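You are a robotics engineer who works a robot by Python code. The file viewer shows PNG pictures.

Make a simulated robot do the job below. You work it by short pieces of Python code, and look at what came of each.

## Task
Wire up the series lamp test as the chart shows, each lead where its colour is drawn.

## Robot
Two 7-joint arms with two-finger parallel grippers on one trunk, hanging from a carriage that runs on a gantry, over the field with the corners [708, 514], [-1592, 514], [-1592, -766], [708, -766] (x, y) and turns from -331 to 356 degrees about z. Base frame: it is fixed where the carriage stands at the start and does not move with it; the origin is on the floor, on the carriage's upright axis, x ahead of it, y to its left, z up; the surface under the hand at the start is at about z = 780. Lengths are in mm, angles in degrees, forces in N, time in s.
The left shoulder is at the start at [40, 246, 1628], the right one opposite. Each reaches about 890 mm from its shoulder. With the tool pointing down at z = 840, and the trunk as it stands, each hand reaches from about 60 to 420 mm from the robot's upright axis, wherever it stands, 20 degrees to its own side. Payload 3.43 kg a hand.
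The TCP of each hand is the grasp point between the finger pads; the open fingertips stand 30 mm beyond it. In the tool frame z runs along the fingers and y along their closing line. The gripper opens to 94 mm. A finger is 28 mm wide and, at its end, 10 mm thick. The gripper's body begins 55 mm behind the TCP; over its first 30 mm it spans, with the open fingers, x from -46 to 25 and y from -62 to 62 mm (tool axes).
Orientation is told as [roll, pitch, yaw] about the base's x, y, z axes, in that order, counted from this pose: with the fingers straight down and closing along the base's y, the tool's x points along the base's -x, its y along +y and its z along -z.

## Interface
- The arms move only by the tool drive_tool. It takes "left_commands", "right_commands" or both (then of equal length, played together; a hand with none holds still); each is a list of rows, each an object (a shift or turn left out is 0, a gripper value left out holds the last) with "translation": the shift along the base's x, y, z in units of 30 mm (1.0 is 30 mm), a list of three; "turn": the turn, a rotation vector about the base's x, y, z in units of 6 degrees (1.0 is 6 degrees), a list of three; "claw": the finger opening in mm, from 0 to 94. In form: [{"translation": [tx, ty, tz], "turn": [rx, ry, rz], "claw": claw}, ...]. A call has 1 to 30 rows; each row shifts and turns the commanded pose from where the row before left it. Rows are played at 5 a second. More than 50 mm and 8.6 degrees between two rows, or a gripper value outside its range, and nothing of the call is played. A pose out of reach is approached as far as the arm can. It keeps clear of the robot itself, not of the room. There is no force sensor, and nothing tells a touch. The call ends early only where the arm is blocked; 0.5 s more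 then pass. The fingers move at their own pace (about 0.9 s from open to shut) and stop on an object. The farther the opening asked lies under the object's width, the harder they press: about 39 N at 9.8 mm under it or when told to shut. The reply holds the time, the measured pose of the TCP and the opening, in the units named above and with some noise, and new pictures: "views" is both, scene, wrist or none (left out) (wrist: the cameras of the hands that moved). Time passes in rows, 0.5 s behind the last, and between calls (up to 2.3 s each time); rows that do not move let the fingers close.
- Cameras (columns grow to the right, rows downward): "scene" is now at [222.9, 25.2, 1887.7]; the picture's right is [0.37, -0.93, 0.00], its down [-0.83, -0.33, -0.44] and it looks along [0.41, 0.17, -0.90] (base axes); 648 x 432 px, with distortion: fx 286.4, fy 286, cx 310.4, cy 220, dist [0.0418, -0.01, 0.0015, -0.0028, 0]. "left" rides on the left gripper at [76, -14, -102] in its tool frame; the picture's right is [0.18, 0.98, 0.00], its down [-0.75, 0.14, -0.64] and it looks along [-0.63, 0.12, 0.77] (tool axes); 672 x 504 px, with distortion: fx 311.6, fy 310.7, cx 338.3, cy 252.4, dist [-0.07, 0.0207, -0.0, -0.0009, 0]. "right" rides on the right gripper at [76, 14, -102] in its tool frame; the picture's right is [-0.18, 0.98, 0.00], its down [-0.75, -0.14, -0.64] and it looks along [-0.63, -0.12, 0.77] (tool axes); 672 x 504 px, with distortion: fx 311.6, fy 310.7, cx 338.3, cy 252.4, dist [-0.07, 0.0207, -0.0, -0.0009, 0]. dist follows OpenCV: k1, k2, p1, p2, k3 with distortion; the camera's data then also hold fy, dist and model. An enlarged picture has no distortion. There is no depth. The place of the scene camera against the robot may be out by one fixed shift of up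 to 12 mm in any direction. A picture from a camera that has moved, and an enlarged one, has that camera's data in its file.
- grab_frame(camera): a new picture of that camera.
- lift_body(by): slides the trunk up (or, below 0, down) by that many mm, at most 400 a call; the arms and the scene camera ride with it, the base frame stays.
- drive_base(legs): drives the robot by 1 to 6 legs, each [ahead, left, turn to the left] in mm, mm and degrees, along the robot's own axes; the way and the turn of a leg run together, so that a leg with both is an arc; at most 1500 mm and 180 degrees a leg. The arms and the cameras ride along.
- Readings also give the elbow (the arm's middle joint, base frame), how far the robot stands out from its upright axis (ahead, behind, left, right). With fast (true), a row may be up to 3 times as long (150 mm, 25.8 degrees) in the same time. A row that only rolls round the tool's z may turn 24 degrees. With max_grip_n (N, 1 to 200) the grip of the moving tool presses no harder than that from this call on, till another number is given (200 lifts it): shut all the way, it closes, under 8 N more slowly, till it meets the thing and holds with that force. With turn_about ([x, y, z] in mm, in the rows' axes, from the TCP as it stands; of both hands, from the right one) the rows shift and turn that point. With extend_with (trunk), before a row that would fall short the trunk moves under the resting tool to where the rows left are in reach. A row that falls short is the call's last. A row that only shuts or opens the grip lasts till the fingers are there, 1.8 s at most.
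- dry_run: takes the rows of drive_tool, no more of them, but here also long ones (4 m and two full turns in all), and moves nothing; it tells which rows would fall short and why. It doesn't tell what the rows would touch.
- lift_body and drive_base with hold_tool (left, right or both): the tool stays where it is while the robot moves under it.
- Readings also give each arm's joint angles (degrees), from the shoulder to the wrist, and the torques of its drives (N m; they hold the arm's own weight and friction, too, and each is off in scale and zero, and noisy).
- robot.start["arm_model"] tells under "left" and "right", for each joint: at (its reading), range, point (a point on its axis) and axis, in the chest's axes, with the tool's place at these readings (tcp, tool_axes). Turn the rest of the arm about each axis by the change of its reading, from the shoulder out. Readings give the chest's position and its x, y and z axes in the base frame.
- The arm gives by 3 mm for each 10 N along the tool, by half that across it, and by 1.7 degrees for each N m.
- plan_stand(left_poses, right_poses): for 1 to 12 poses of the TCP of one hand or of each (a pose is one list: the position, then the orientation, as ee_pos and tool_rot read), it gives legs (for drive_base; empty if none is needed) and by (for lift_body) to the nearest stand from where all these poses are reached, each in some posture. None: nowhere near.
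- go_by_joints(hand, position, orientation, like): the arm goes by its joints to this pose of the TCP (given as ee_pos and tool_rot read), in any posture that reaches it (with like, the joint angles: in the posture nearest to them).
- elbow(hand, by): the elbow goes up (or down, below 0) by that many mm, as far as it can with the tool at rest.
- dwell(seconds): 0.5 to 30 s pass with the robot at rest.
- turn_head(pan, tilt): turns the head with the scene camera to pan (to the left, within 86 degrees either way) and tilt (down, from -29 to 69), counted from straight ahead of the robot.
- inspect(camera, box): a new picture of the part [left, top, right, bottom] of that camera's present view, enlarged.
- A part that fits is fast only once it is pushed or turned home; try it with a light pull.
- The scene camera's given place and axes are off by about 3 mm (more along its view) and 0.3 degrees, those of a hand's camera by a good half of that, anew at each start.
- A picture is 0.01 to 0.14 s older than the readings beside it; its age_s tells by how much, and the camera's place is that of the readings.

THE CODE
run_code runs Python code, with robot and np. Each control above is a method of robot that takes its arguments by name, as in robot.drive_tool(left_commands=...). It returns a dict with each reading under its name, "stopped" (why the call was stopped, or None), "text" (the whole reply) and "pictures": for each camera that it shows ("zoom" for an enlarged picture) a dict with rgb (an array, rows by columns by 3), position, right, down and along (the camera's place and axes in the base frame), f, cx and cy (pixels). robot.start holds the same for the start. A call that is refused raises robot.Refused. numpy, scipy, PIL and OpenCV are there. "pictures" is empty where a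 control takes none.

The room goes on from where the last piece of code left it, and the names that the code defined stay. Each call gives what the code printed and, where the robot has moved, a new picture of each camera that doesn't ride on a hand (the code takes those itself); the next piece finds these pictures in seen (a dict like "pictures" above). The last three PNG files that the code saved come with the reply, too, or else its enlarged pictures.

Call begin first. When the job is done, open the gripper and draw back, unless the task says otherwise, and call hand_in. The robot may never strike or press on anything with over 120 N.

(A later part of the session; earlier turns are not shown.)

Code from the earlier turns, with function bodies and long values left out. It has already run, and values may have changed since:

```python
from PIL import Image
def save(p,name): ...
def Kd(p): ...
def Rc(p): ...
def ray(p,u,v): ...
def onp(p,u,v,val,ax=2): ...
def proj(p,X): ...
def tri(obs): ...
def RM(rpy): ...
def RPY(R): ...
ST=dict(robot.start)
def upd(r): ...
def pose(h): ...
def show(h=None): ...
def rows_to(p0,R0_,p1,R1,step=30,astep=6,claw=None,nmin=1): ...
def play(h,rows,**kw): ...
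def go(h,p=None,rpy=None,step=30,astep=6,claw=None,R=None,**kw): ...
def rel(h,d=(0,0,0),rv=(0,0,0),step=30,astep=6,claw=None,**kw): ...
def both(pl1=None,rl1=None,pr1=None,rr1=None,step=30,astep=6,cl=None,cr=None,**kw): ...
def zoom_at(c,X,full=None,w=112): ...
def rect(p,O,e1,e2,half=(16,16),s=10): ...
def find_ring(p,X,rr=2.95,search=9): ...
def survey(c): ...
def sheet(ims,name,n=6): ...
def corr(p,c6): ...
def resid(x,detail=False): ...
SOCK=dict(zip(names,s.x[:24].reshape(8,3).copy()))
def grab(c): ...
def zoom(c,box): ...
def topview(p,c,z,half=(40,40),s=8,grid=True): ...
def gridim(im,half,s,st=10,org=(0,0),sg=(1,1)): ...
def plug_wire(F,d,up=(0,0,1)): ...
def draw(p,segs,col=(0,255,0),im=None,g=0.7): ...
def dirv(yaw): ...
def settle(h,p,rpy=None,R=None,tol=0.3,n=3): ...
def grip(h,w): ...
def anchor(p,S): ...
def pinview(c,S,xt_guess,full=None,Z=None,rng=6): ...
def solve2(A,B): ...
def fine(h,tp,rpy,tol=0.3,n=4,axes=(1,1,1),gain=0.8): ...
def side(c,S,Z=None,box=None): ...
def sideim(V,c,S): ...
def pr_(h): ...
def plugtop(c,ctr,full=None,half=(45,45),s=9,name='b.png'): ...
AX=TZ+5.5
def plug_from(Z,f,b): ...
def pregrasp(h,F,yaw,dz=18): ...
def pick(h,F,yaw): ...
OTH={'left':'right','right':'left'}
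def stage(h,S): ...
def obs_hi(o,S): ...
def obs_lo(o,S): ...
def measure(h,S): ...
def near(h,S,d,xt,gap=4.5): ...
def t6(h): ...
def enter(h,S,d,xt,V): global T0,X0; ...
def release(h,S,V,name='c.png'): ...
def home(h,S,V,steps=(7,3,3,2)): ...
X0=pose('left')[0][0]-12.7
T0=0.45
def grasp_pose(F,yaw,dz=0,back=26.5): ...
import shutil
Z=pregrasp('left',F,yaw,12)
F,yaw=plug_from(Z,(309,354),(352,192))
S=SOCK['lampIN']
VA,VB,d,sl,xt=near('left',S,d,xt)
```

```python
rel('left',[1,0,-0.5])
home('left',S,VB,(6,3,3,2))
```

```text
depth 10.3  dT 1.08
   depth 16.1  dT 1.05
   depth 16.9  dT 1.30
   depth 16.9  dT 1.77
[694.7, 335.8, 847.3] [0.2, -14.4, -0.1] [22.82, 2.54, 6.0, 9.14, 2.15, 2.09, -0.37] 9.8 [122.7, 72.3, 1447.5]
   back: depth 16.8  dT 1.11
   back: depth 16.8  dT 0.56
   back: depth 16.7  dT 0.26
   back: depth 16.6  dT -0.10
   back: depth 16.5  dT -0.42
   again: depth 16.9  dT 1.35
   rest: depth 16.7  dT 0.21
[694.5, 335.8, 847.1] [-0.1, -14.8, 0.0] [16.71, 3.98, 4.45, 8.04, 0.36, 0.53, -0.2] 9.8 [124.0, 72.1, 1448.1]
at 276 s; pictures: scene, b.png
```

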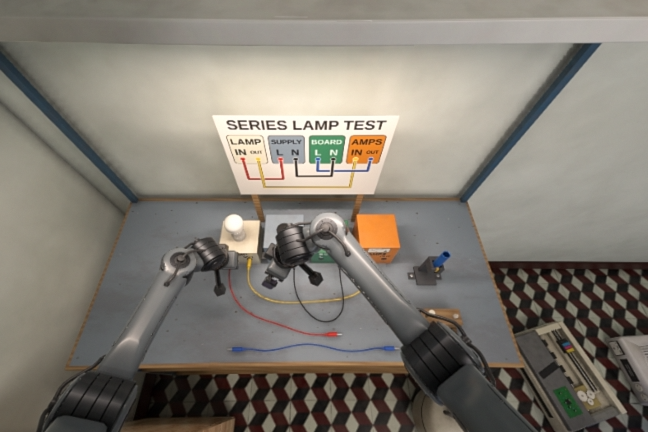

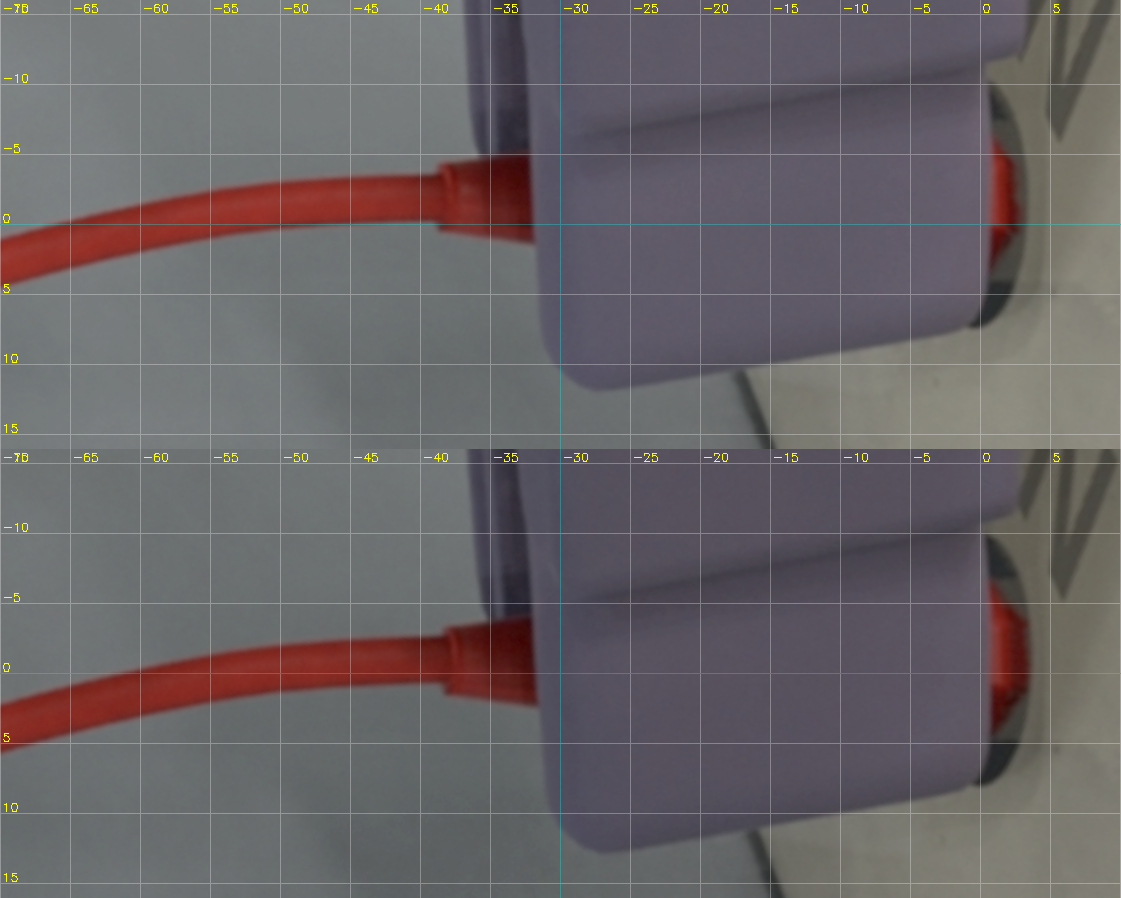

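```python
release('left',S,VB)
go('left',[590,380,950],[0,-15,0],claw=94)
go('right',[560,0,950],[0,-15,0]); show()
pr,Rr=pose('right')
print(robot.dry_run(right_commands=rows_to(pr,Rr,[495,15,875],RM([0,-15,-92]),step=100,astep=10))['text'])
go('right',[495,15,875],[0,-15,-92],claw=28); show('right')
L8=grab('right'); save(L8,'a.png')
Z=zoom_at('right',[495,5,AX],L8,150); Image.fromarray(draw(Z,[])).save('b.png')
```

```text
left [590.3, 381.5, 951.0] [0.1, -15.0, 0.1] open 93.8 q [6.1, 16.5, 6.0, 92.9, -75.2, -72.3, 70.9] elbow [229.7, 418.8, 1130.9]
right [561.1, -0.7, 950.7] [0.1, -15.2, -0.1] open 93.9 q [9.3, 8.3, -27.7, 95.9, -54.4, -84.3, 82.9] elbow [246.6, -206.9, 1121.1]
every row is in reach
right [493.7, 16.4, 875.4] [-0.3, -14.8, -91.7] open 28.6 q [8.7, 5.3, -45.5, 83.4, -2.2, -96.9, 137.9] elbow [237.1, -183.7, 1117.7]
at 287 s; pictures: scene, c.png, a.png, b.png
```

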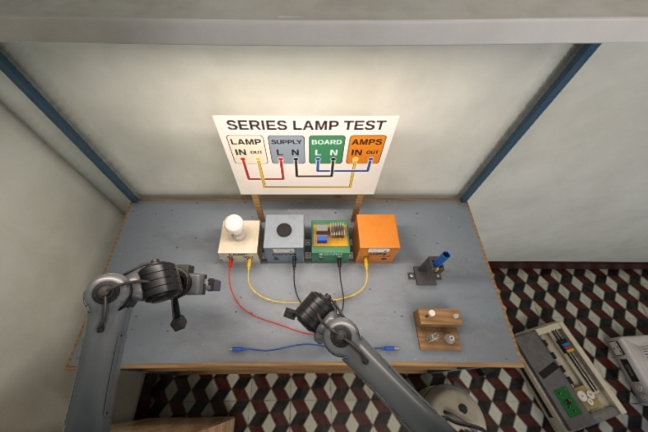

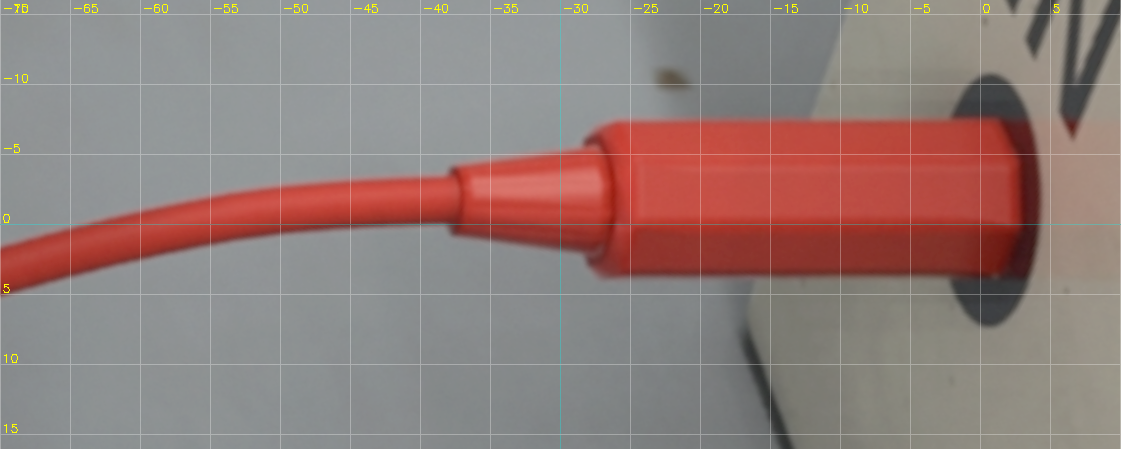

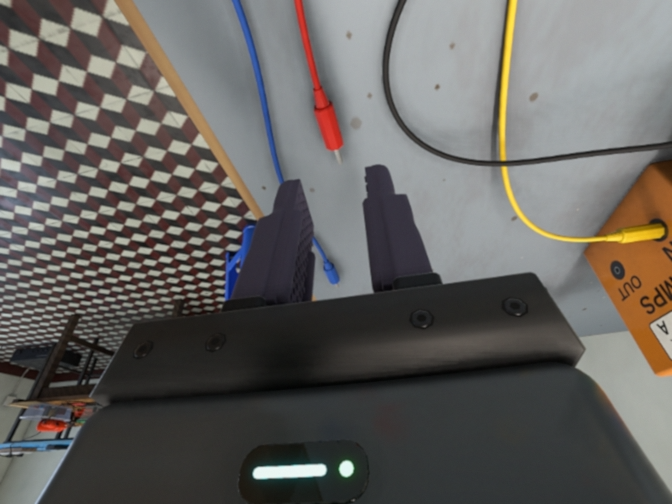

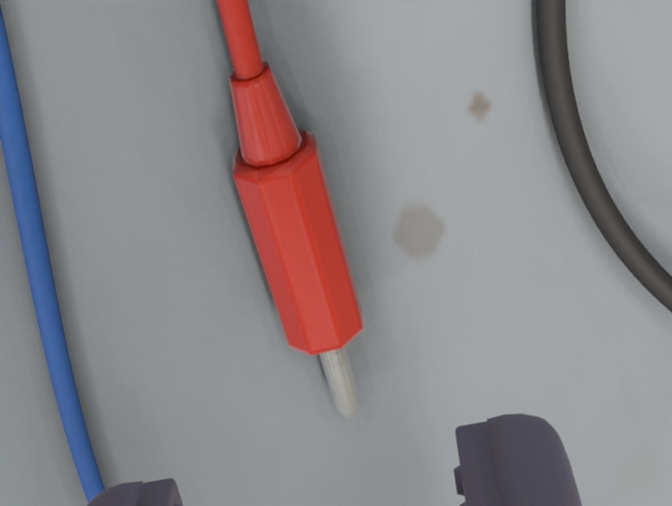

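```python
F,yaw=plug_from(Z,(326,351),(276,179))
Z=pregrasp('right',F,yaw,12)
```

```text
F [490.68  -4.7  789.7 ] len 26.694653139736314 yaw -89.57691800984136
right [491.8, 21.0, 825.3] [0.1, -15.1, -89.9] open 26.5 q [10.4, 3.9, -48.7, 73.2, -1.1, -88.2, 138.0] elbow [245.7, -172.9, 1116.6]
[490.49  21.79 824.8 ] [0, -15, -89.57691800984136]
at 288 s; pictures: scene, a.png, b.png
```

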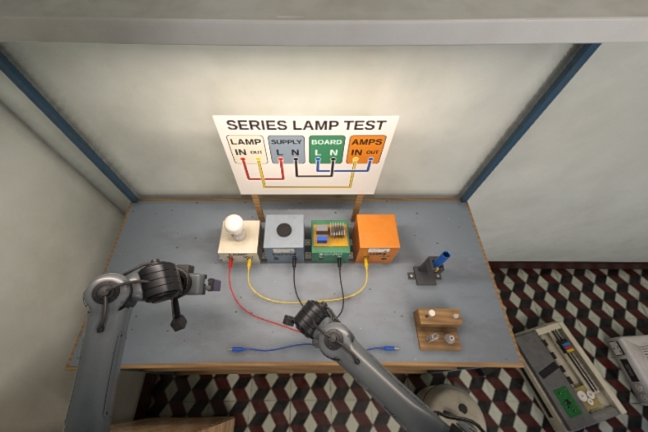

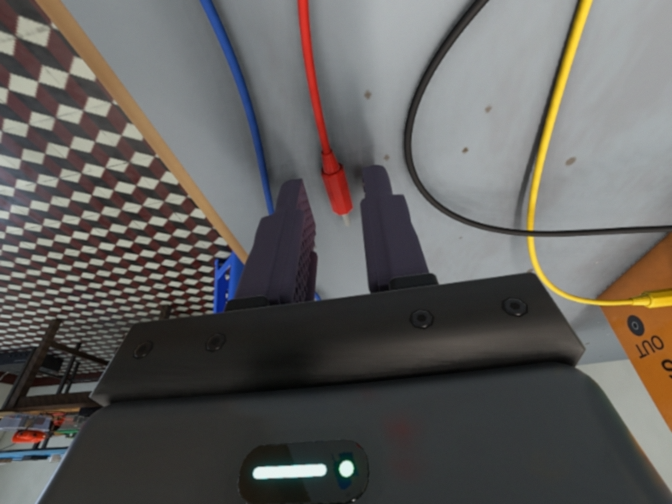

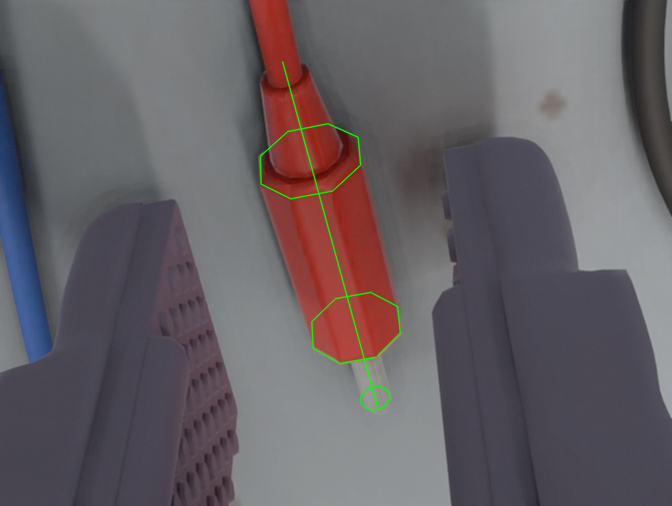

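```python
F,yaw=plug_from(Z,(358,361),(311,197))
pick('right',F,yaw); shutil.copy('b.png','c.png')
if 8.5<ST['right_opening']<12:
    S=SOCK['supL']
    go('right',[510,60,885],[0,-15,-70],step=15,astep=5)
    go('right',[575,160,885],[0,-15,-20],step=15,astep=5)
    stage('right',S)
    VA,VB,d,sl,xt=measure('right',S)
```

```text
F [490.69  -4.92 789.7 ] len 26.857342683456814 yaw -89.35163753175566
[489.2, 23.0, 813.0] [0.0, -15.0, -89.5] [9.41, -5.49, 1.7, 8.7, 0.12, 0.45, 0.16] 26.5 [123.8, 72.1, 1448.4]
[490.39  21.58 812.8 ]
[489.2, 23.5, 813.0] [0.0, -15.0, -88.8] [9.26, -4.42, 1.28, 9.18, 0.25, 0.39, 0.16] 9.9 [123.8, 72.1, 1448.3]
[489.6, 23.0, 852.1] [0.1, -15.1, -88.9] [10.16, -5.23, 1.71, 9.89, 0.28, 0.15, 0.2] 9.9 [123.7, 72.1, 1448.3]
right [641.1, 187.8, 860.8] [-0.1, -15.2, -0.3] open 9.8 q [41.8, -18.7, -61.4, 26.2, -24.8, -52.7, 82.5] elbow [382.7, -37.8, 1225.3]
view left ring 0.91 shift [ 0.  -4.3 -4. ] e2 [ 0.    0.68 -0.74]: tip x -18.1 off 5.34 slope -0.5 deg
left [633.2, 357.5, 984.4] [-0.1, -17.7, -66.2] open 93.8 q [33.4, 41.4, -35.6, 80.1, -77.8, -26.0, 35.7] elbow [332.3, 529.2, 1237.1]
right [639.9, 186.7, 860.4] [-0.3, -15.2, 0.0] open 9.8 q [41.7, -18.2, -61.5, 27.1, -25.3, -53.0, 82.6] elbow [385.6, -42.8, 1223.3]
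view left ring 0.92 shift [ 0.  -3.9 -0.3] e2 [ 0.    0.27 -0.96]: tip x -25.5 off -6.49 slope -1.0 deg
left [627.7, 332.5, 875.0] [0.4, -45.3, -65.3] open 93.8 q [22.1, 37.2, -36.3, 60.8, -51.2, 5.4, 9.5] elbow [292.9, 506.2, 1196.6]
right [639.9, 186.7, 860.4] [-0.3, -15.2, 0.0] open 9.8 q [41.8, -18.3, -61.5, 26.8, -25.2, -52.9, 82.5] elbow [384.2, -39.5, 1225.4]
offset y,z [21.86 12.89] slopes [0.55 1.16] tip x -29.14042569626963 [4.77 4.77]
at 303 s; pictures: scene, c.png, a.png, b.png
```

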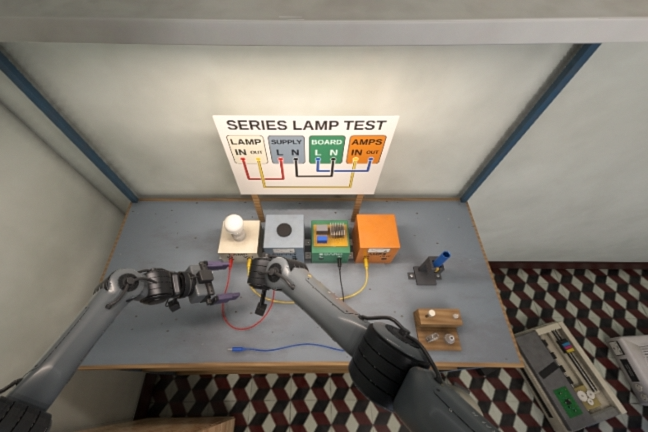

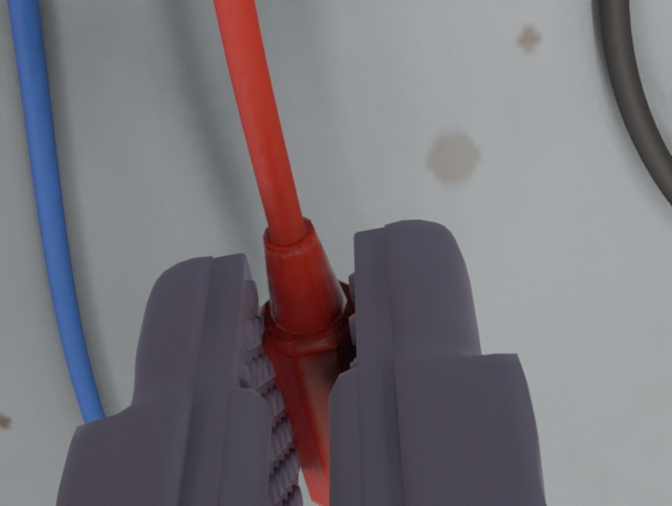

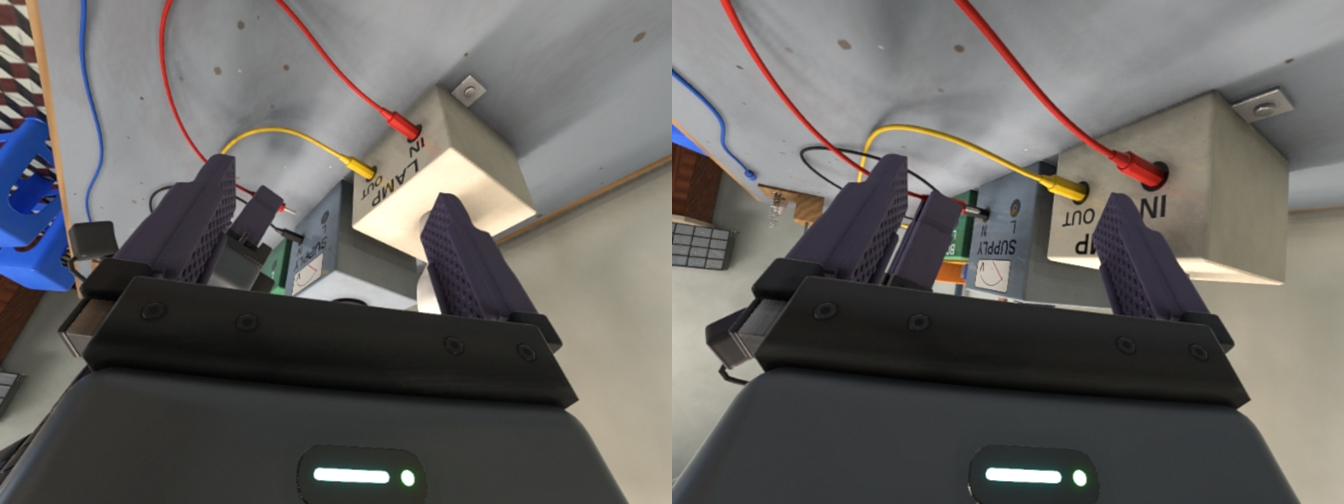

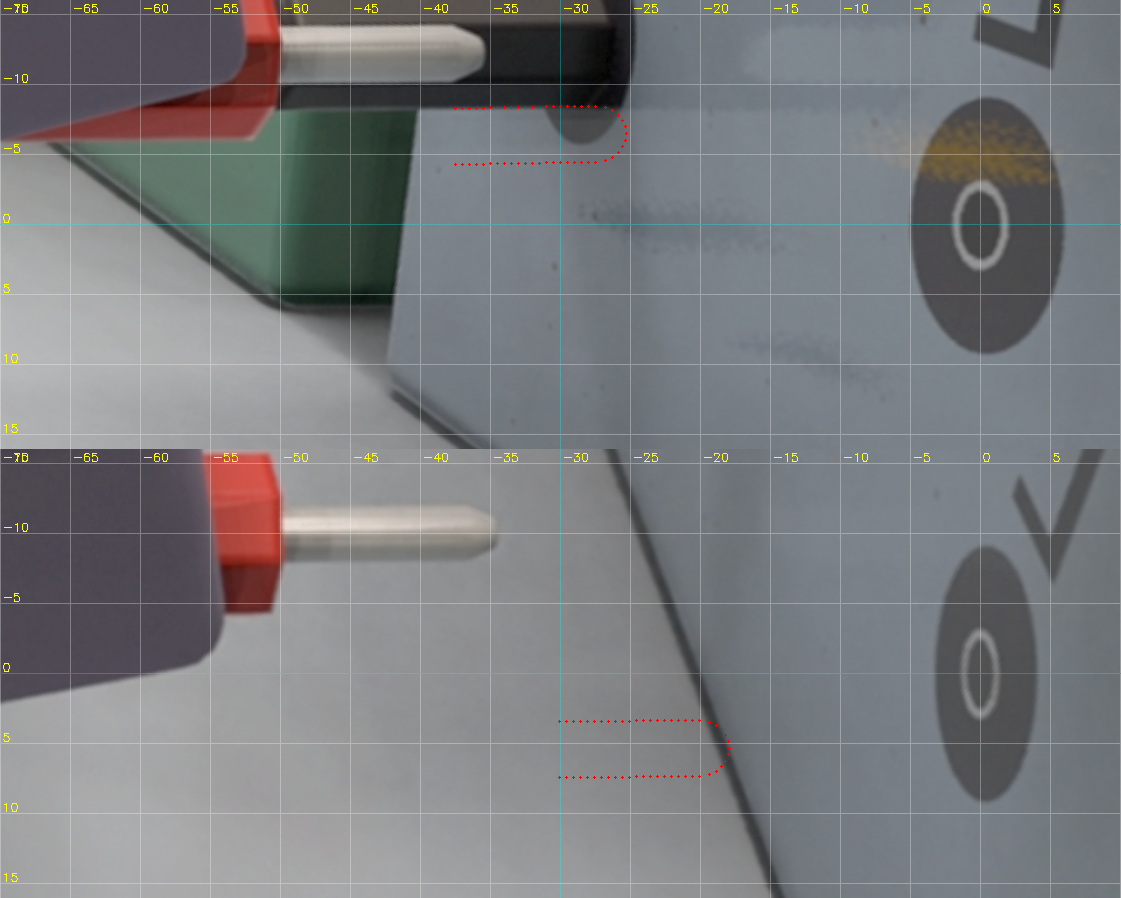

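```python
go('left',[615,350,930],[0,-30,-55])
rel('right',[-15,0,8],step=8)
r=upd(robot.drive_base(legs=[[10,130,0]],hold_tool='both')); print(r['text'])
```

```text
t: 308.5
left_ee_pos: [614.6, 349.6, 929.5]
left_tool_rot: [0.0, -30.3, -54.7]
left_opening: 93.8
left_joint angles: [19.1, 33.3, -37.7, 89.5, -52.6, -32.1, 39.3]
left_joint torques: [13.78, 4.76, 7.38, 7.28, 0.59, 0.66, -0.19]
left_elbow: [294.1, 619.0, 1177.6]
right_ee_pos: [624.8, 186.7, 867.8]
right_tool_rot: [-0.3, -15.2, 0.0]
right_opening: 9.8
right_joint angles: [31.6, 8.0, -57.6, 65.4, -40.9, -61.8, 93.3]
right_joint torques: [15.61, -4.14, 5.1, 9.23, 0.57, 0.33, 0.2]
right_elbow: [365.6, -66.0, 1169.4]
trunk travel left (down, up): [-601.0, 180.0]
robot x, y, heading: [131.4, 201.4, -0.2]
stands out: [542.0, 94.0, 501.0, 351.0]
chest position: [135.7, 201.9, 1447.5]
chest axes: [[1.0, 0.0, 0.0], [0.0, 1.0, 0.0001], [0.0, -0.0001, 1.0]]
head pan, tilt: [0.0, 59.9]
at 308 s; pictures: scene
```

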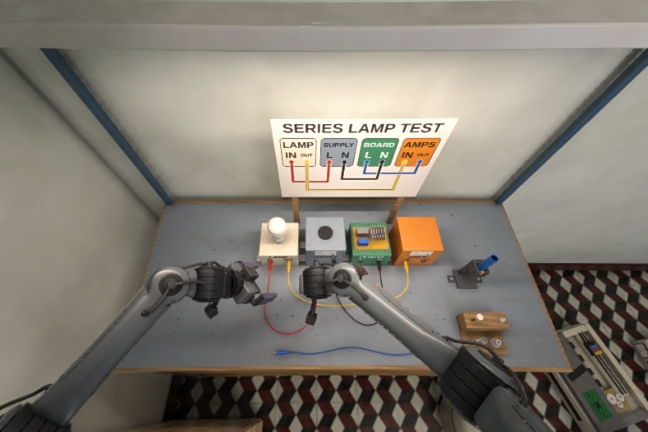

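```python
upd(robot.elbow(hand='left',by=-40)); show('left')
pr,Rr=pose('right')
print(robot.dry_run(right_commands=rows_to(pr,Rr,[710,186.5,848],RM([0,-15,0]),step=30,astep=10))['text'])
stage('right',S)
VA,VB,d,sl,xt=measure('right',S); print(ST['stands out'])
```

```text
left [614.9, 350.1, 929.5] [0.0, -30.3, -54.8] open 93.8 q [10.7, 21.9, -18.4, 88.0, -60.1, -42.2, 26.9] elbow [262.8, 565.9, 1139.8]
every row is in reach
right [661.9, 186.7, 848.5] [0.2, -14.6, 0.0] open 9.8 q [36.4, 3.2, -58.6, 50.7, -36.2, -54.2, 87.1] elbow [392.2, -34.6, 1188.8]
view left ring 0.89 shift [ 0.  -2.7 -3. ] e2 [ 0.    0.68 -0.74]: tip x -15.8 off -0.62 slope 0.4 deg
left [632.9, 358.3, 985.8] [0.2, -17.9, -66.1] open 93.8 q [30.5, 25.7, -31.6, 83.8, -83.2, -42.2, 45.1] elbow [356.1, 578.6, 1191.3]
right [662.0, 186.4, 848.6] [0.2, -14.6, 0.0] open 9.8 q [36.4, 3.2, -58.5, 50.9, -36.2, -54.3, 87.2] elbow [391.0, -37.9, 1184.4]
view left ring 0.91 shift [ 0.  -4.1 -0.3] e2 [ 0.    0.27 -0.96]: tip x -16.0 off 0.21 slope 0.0 deg
left [629.3, 331.4, 874.8] [0.0, -45.2, -65.1] open 93.8 q [16.4, 25.6, -31.3, 70.0, -48.2, -11.4, 10.6] elbow [288.0, 581.3, 1155.4]
right [662.0, 186.4, 848.6] [0.2, -14.6, 0.0] open 9.8 q [36.4, 3.3, -58.5, 51.1, -36.3, -54.4, 87.2] elbow [388.2, -38.9, 1185.9]
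offset y,z [-1.68 -0.7 ] slopes [0.82 0.23] tip x -15.103388352642241 [0.03 0.03]
[558.0, 94.0, 457.0, 324.0]
at 315 s; pictures: scene, a.png, b.png
```

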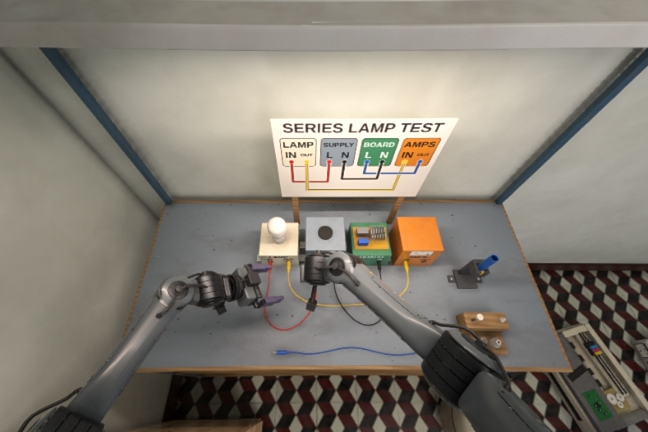

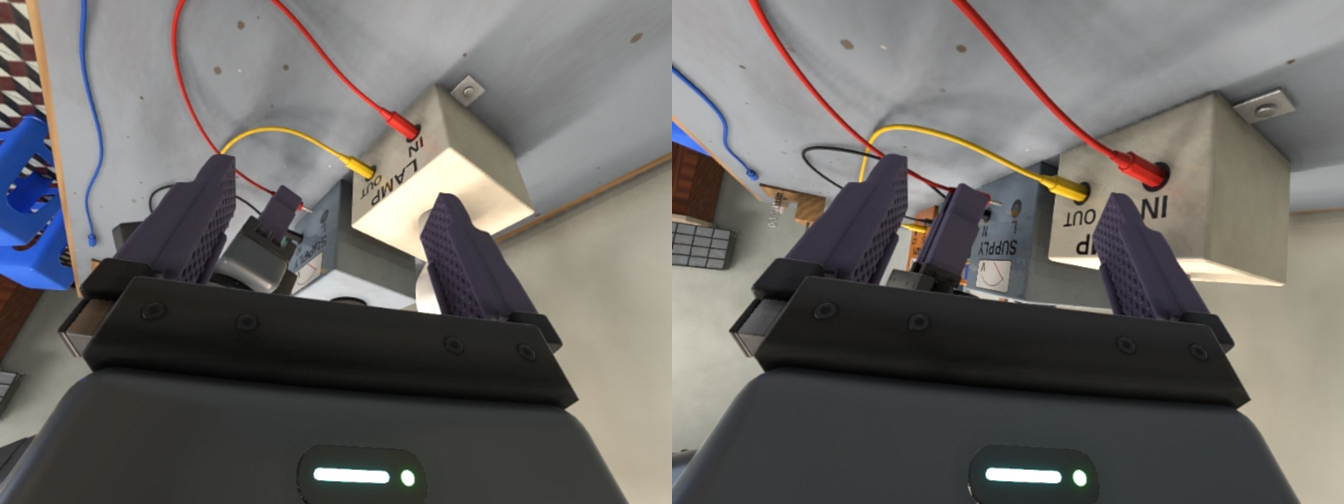

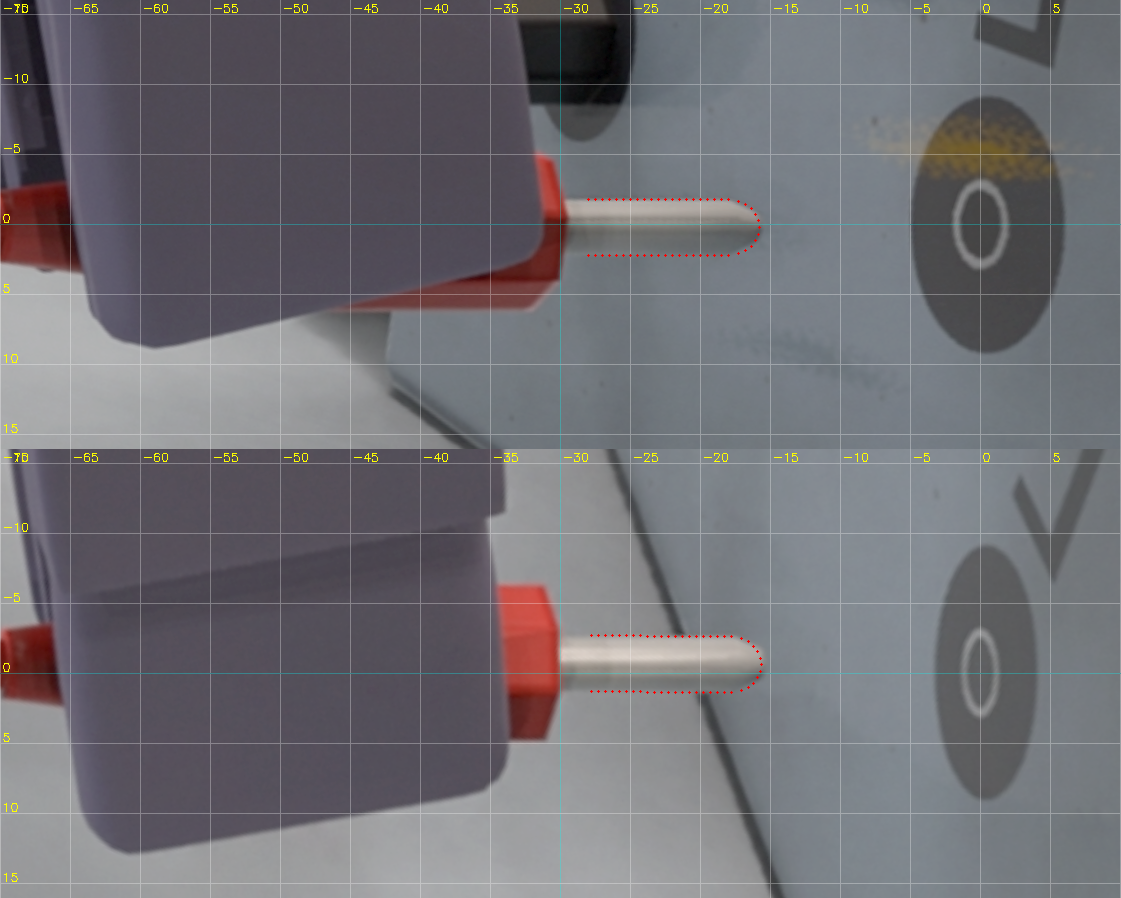

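```python
VA,VB,d,sl,xt=near('right',S,d,xt); shutil.copy('b.png','a.png')
if np.abs(d).max()<1.5 and -7<xt<-2: enter('right',S,d,xt,VB)
```

```text
[671.5, 188.3, 848.3] [0.2, -14.6, 0.0] [17.07, -4.1, 4.32, 8.68, 0.39, 0.44, 0.2] 9.8 [134.5, 202.8, 1448.2]
view left ring 0.87 shift [ 0.  -4.  -0.2] e2 [ 0.    0.27 -0.96]: tip x -4.1 off 0.80 slope 0.3 deg
view left ring 0.89 shift [ 0.  -4.3 -3.5] e2 [ 0.    0.68 -0.74]: tip x -4.5 off 0.86 slope 0.0 deg
offset y,z [ 0.53 -0.68] slopes [-0.46 -0.42] tip x -4.472007789174427 [0.07 0.07]
[675.7, 186.7, 850.5] [0.2, -14.6, 0.0] [17.68, -4.08, 4.32, 8.4, 0.49, 0.41, 0.18] 9.8 [134.6, 202.7, 1448.5]
[681.2, 187.6, 849.5] [0.2, -14.6, 0.0] [18.37, -4.56, 3.85, 8.0, 0.72, 0.45, 0.16] 9.8 [134.4, 202.8, 1448.5]
   depth 4.5  dT 0.08
[684.9, 188.7, 849.4] [0.2, -14.5, 0.1] [19.27, -4.47, 3.98, 8.53, 1.04, 0.45, 0.18] 9.8 [134.3, 202.8, 1448.4]
   depth 8.2  dT 0.08
at 323 s; pictures: scene, a.png, b.png
```

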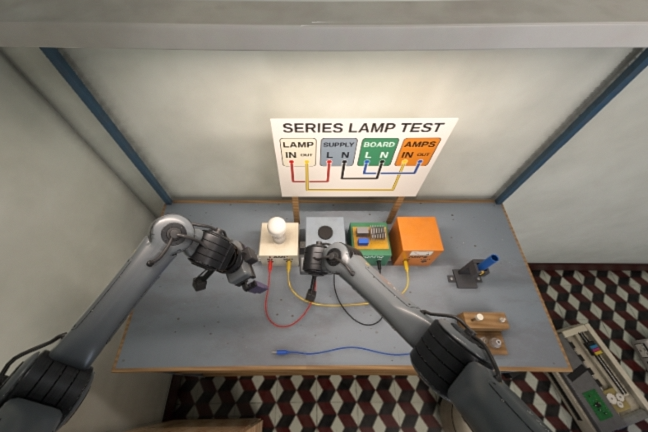

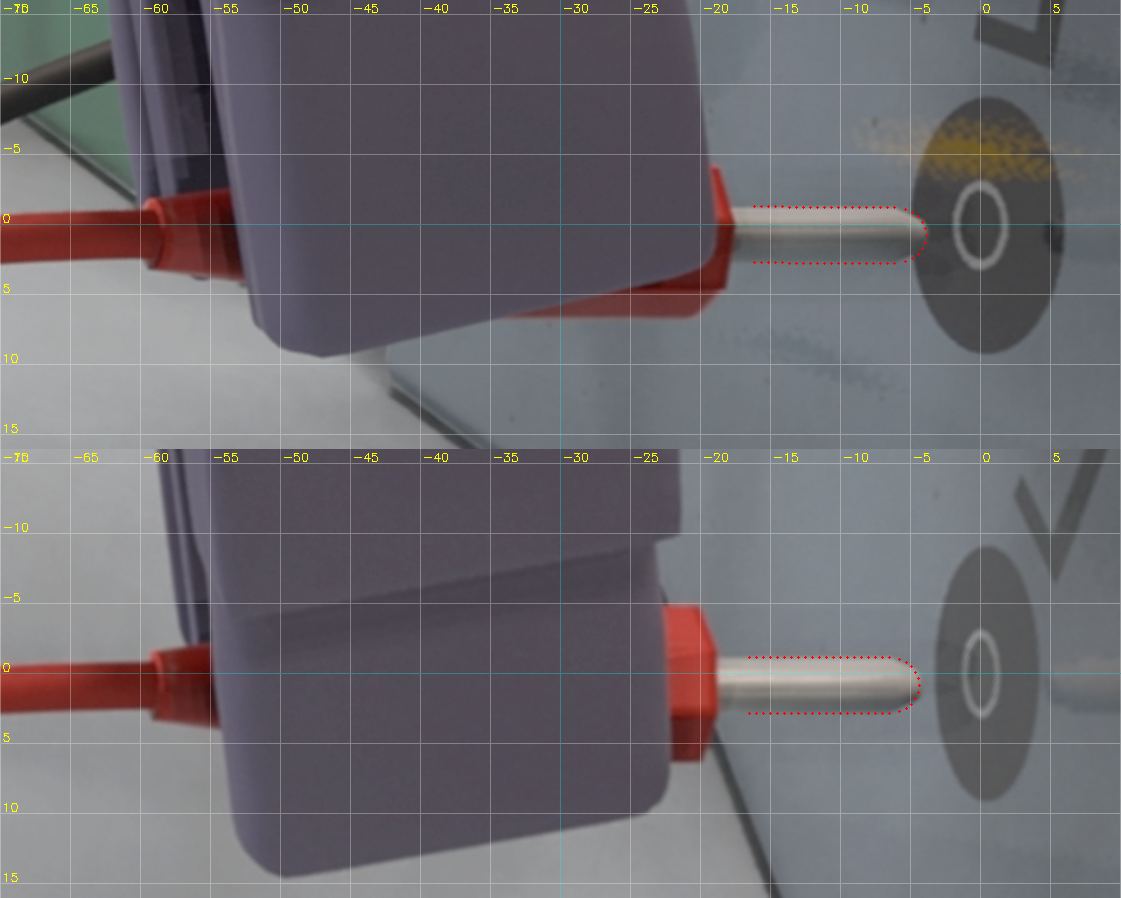

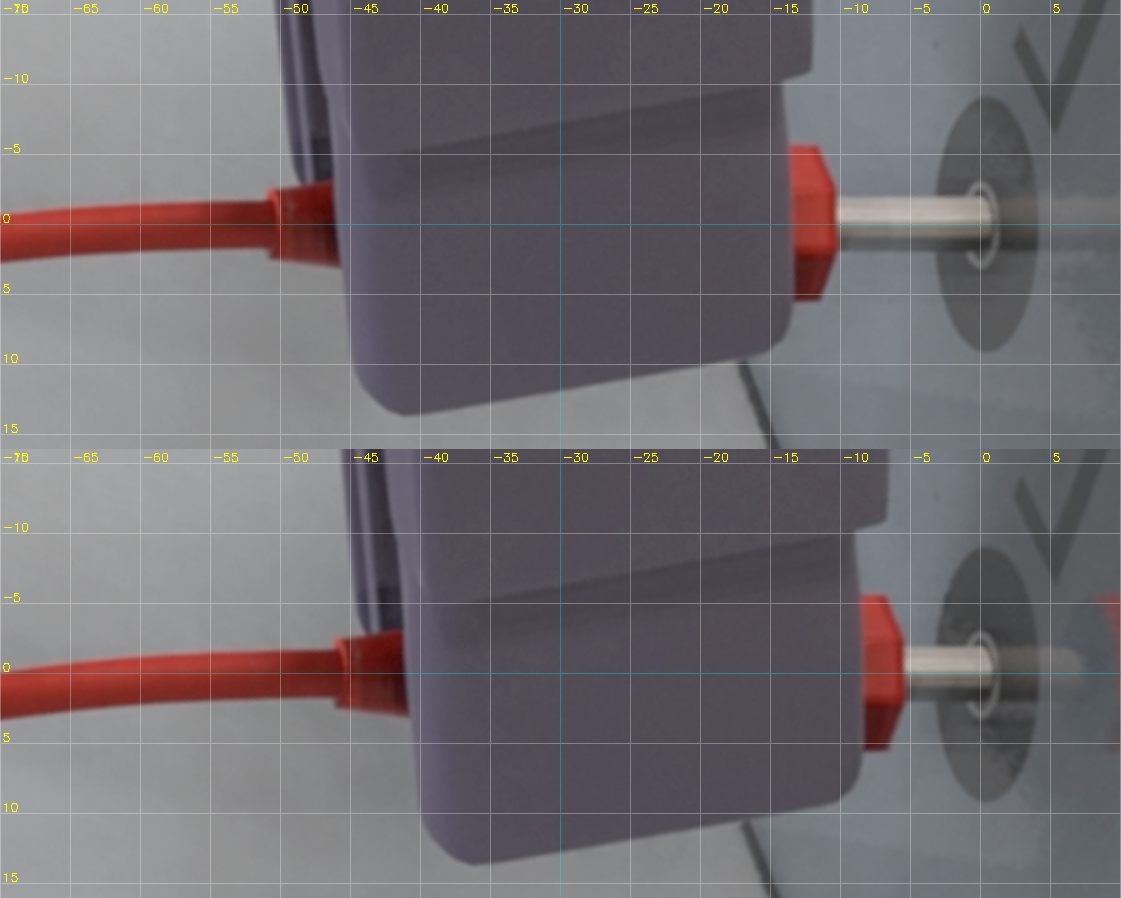

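```python
T5=0.35
def home(h,S,V,steps=(7,3,3,2)):
    o=OTH[h]; ims=[]
    def tw(): 
        t=ST[h+'_joint torques']; q=np.radians(ST[h+'_joint angles'])
        return (t[5]-T0)*np.cos(q[6])+(t[4]-T5)*np.sin(q[6])/max(0.5,abs(np.sin(q[5])))
    for k in steps:
        rel(h,[k,0,0],step=1.5); print('   depth %.1f  dT %.2f'%(pose(h)[0][0]-X0,tw()))
        if tw()>3.2: break
    pr_(h); ims.append(sideim(V,o,S))
    tot=0
    for k in (-4,-2.5,-1.5,-1.5,-1,-1):
        rel(h,[k,0,0],step=1.5); tot-=k; print('   back: depth %.1f  dT %.2f'%(pose(h)[0][0]-X0,tw()))
        if tw()<-0.4: break
    ims.append(sideim(V,o,S))
    rel(h,[tot-1,0,0],step=2); print('   again: depth %.1f  dT %.2f'%(pose(h)[0][0]-X0,tw()))
    rel(h,[-6.5,0,0],step=2); print('   rest: depth %.1f  dT %.2f'%(pose(h)[0][0]-X0,tw())); pr_(h)
    Image.fromarray(np.vstack(ims)).save('b.png')
home('right',S,VB)
release('right',S,VB)
```

```text
depth 12.7  dT 2.25
   depth 16.3  dT 1.87
   depth 16.7  dT 3.35
[693.4, 188.1, 849.1] [0.0, -14.1, 0.1] [22.15, -2.89, 4.89, 7.68, 2.86, 1.09, 0.15] 9.8 [133.1, 201.9, 1448.6]
   back: depth 16.7  dT 1.91
   back: depth 16.6  dT 0.36
   back: depth 16.6  dT -0.20
   back: depth 16.5  dT -1.01
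   again: depth 16.7  dT 2.49
   rest: depth 16.6  dT -0.06
[693.3, 188.1, 849.0] [0.2, -14.5, -0.2] [18.74, -4.39, 3.57, 8.91, 0.31, 0.3, 0.23] 9.8 [135.7, 202.4, 1446.8]
at 333 s; pictures: scene, b.png, c.png
```

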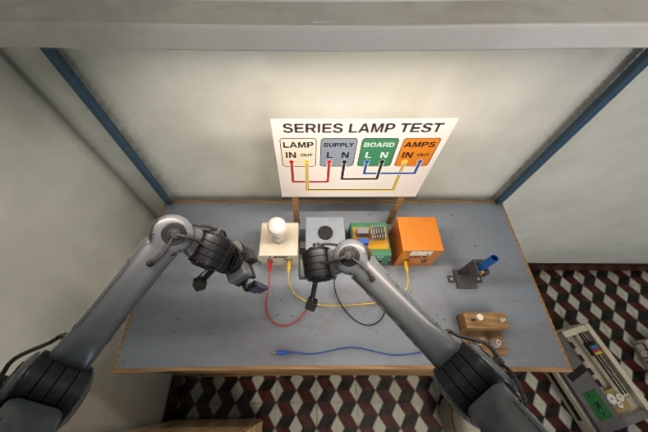

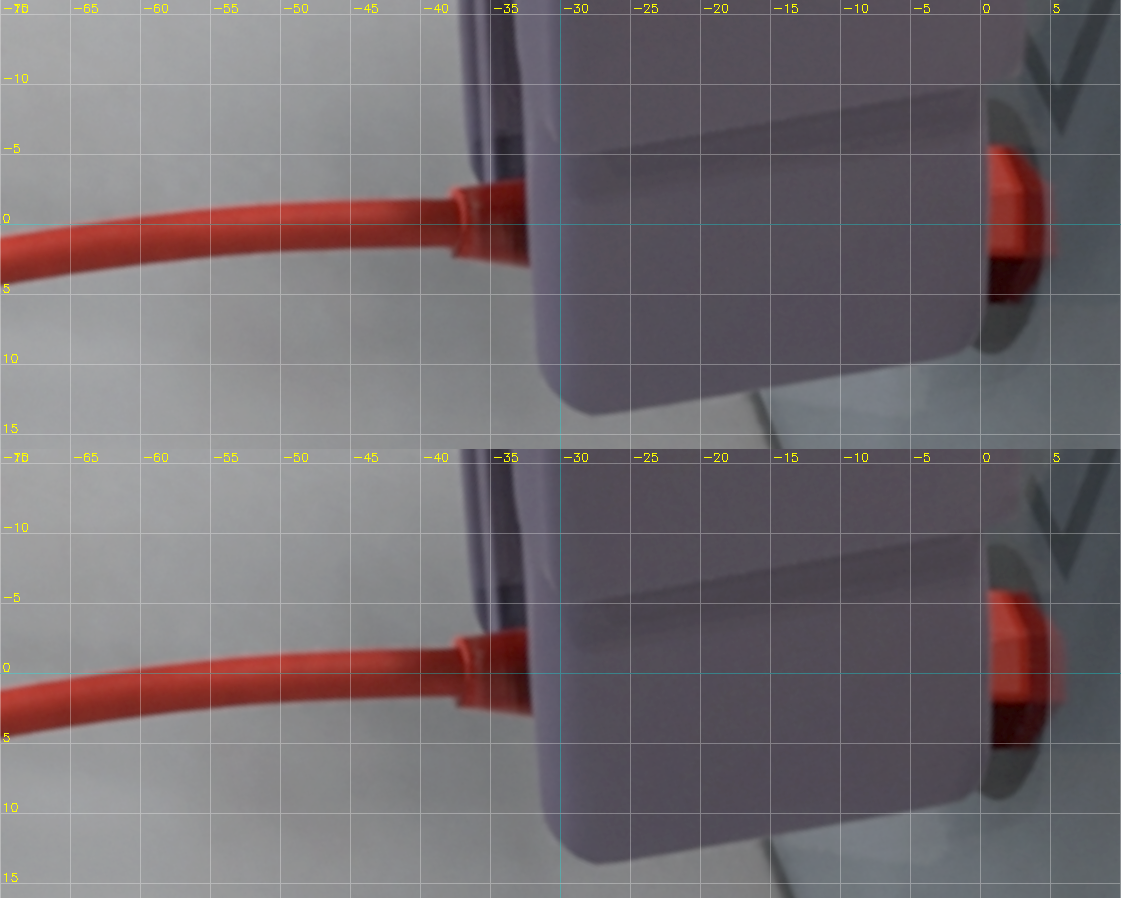

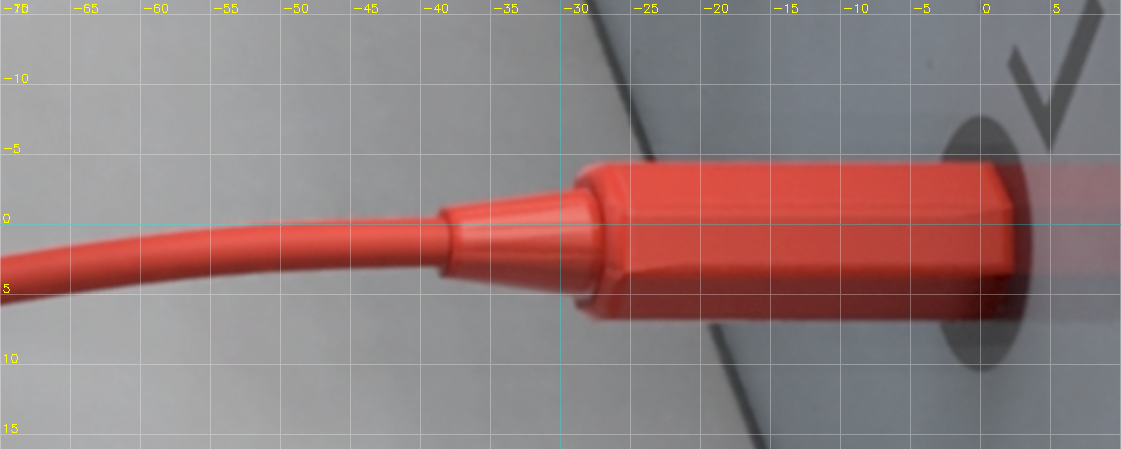

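```python
both([580,410,970],[0,-15,0],[580,40,970],[0,-15,0])
r=upd(robot.drive_base(legs=[[-15,-160,0]])); show()
save(zoom('scene',[170,220,400,373]),'c.png')
pr,Rr=pose('right')
print(robot.dry_run(right_commands=rows_to(pr,Rr,[460,-150,880],RM([0,-15,-88]),step=100,astep=10))['text'])
go('right',[460,-150,880],[0,-15,-88],claw=28); show('right')
L8=grab('right'); save(L8,'a.png')
Z=zoom_at('right',[455,-165,AX],L8,150); Image.fromarray(draw(Z,[])).save('b.png')
```

```text
left [566.3, 249.9, 970.2] [0.1, -15.4, -0.2] open 93.8 q [30.4, 39.3, -49.7, 101.1, -75.9, -52.4, 123.8] elbow [319.8, 483.8, 1216.4]
right [562.8, -120.6, 968.9] [-0.2, -15.0, 0.1] open 28.0 q [7.4, 4.4, -5.9, 97.7, -84.8, -86.6, 91.0] elbow [233.0, -227.0, 1115.4]
every row is in reach
right [459.1, -149.9, 881.0] [0.0, -15.3, -87.9] open 28.0 q [-5.3, 16.2, -26.3, 99.3, -24.2, -94.1, 139.6] elbow [158.4, -284.5, 1116.0]
at 341 s; pictures: scene, c.png, a.png, b.png
```

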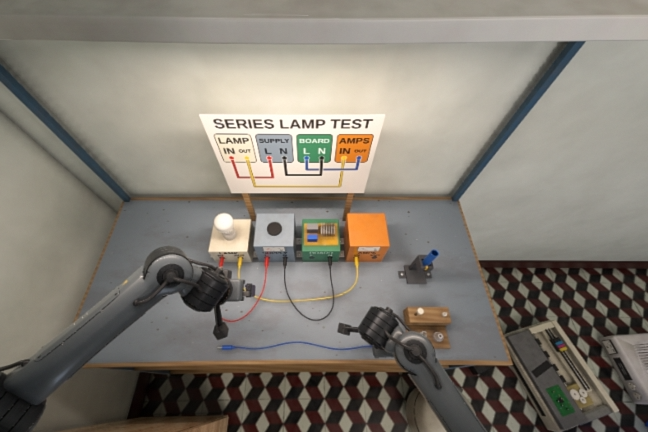

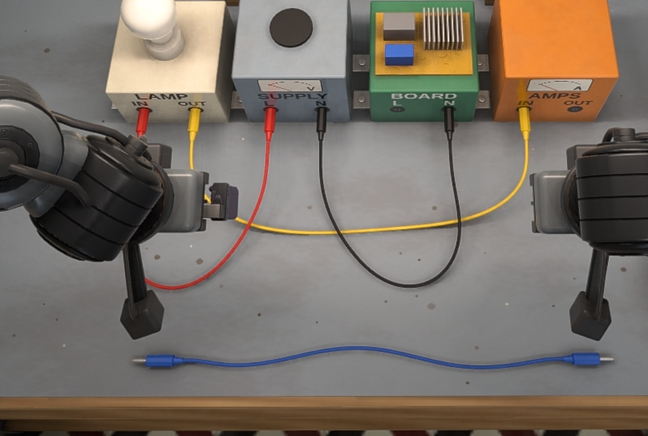

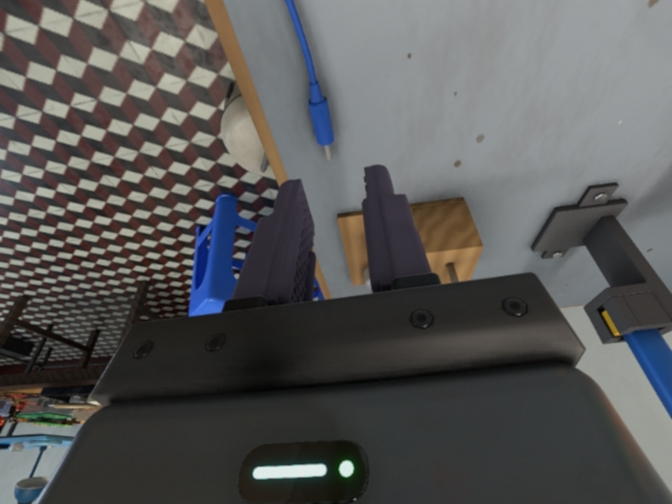

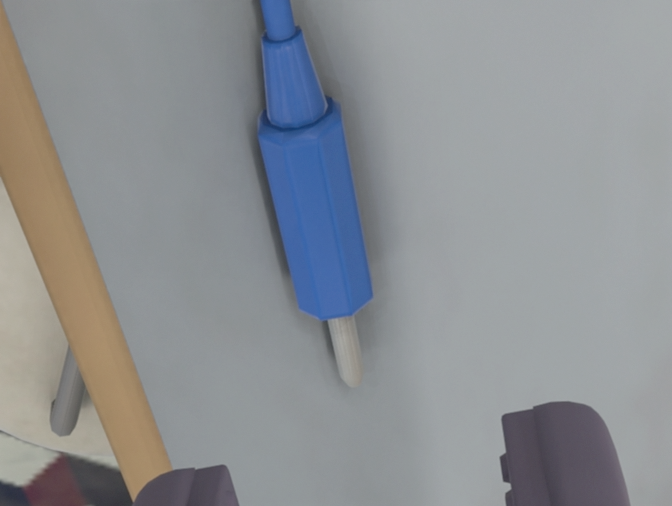

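```python
F,yaw=plug_from(Z,(337,318),(303,145))
upd(robot.elbow(hand='left',by=-90)); show('left')
Z=pregrasp('right',F,yaw,12)
```

```text
F [ 453.3  -170.34  789.7 ] len 26.600685634182476 yaw -91.09097432600431
left [565.0, 249.1, 969.9] [0.0, -15.3, -0.2] open 93.8 q [19.1, 30.4, -30.6, 99.6, -83.4, -61.8, 115.2] elbow [282.0, 443.9, 1172.9]
right [453.6, -143.5, 824.2] [-0.1, -15.0, -91.4] open 25.9 q [-1.9, 17.4, -33.5, 88.8, -18.9, -86.1, 144.3] elbow [173.8, -288.9, 1119.5]
[ 453.8  -143.84  824.8 ] [0, -15, -91.09097432600431]
at 344 s; pictures: scene, a.png, b.png
```

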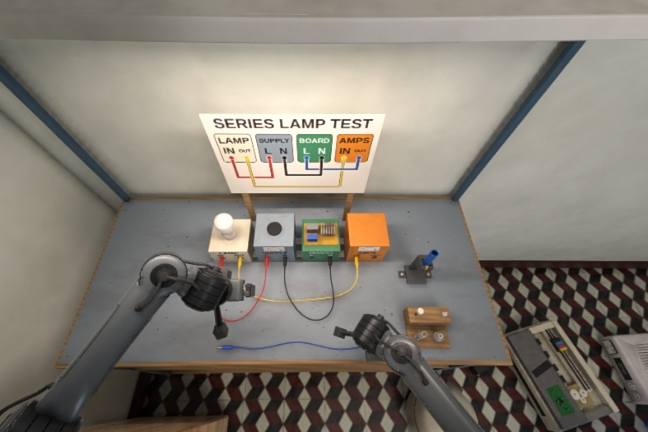

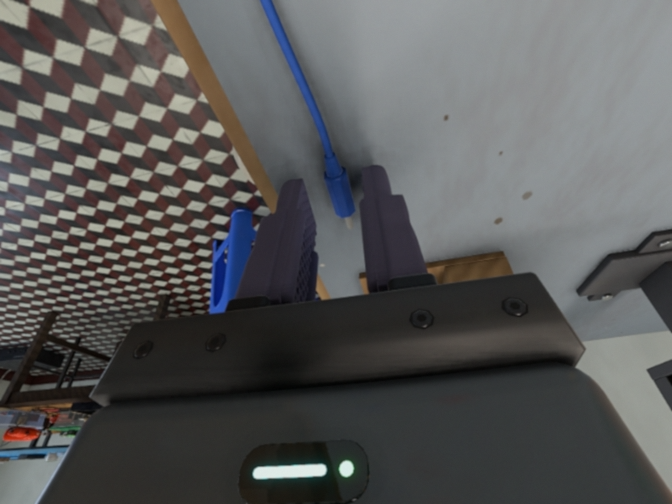

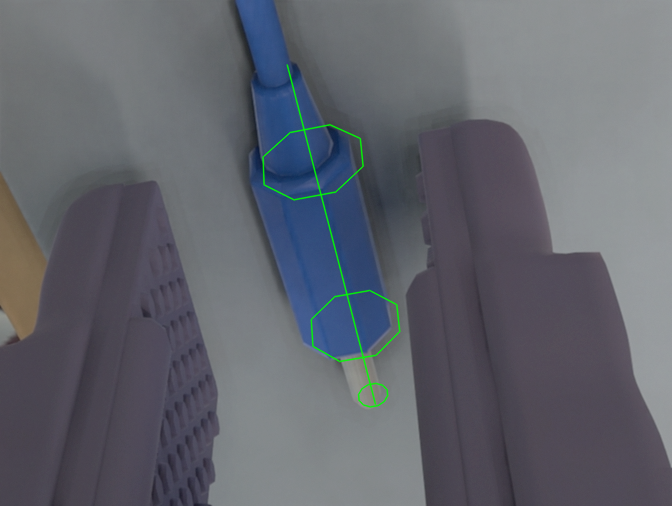

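```python
F,yaw=plug_from(Z,(347,355),(302,194))
pick('right',F,yaw)
if 8.5<ST['right_opening']<12:
    S=SOCK['ampOUT']
    go('right',[490,-165,900],[0,-15,-75],step=12,astep=5)
    go('right',[580,-170,900],[0,-15,-25],step=12,astep=5)
    stage('right',S)
    save(zoom('scene',[170,220,400,373]),'c.png')
```

```text
F [ 452.17 -169.47  789.7 ] len 26.67692063032025 yaw -90.88343583133091
[452.1, -140.8, 813.9] [-0.2, -15.0, -90.9] [7.32, -0.09, 2.46, 10.29, 0.2, 0.15, 0.22] 25.9 [118.8, 41.1, 1447.5]
[ 452.58 -142.98  812.8 ]
[451.9, -140.8, 813.7] [-0.2, -15.0, -91.0] [6.99, 1.17, 1.76, 9.56, 0.33, 0.62, 0.23] 26.1 [118.6, 41.0, 1447.6]
[452.8, -142.2, 812.2] [-0.1, -14.9, -91.0] [6.42, 1.43, 1.32, 9.06, 0.07, 0.23, 0.18] 9.8 [118.9, 41.0, 1447.5]
[452.2, -142.8, 852.1] [-0.2, -15.0, -90.9] [7.3, 0.44, 1.79, 10.36, 0.26, 0.08, 0.13] 9.8 [118.7, 41.1, 1447.5]
right [658.9, -170.1, 849.4] [-0.4, -15.3, 0.2] open 9.9 q [27.9, 23.1, -43.2, 64.3, -41.5, -50.1, 75.9] elbow [327.7, -318.2, 1176.5]
at 354 s; pictures: scene, b.png, c.png
```

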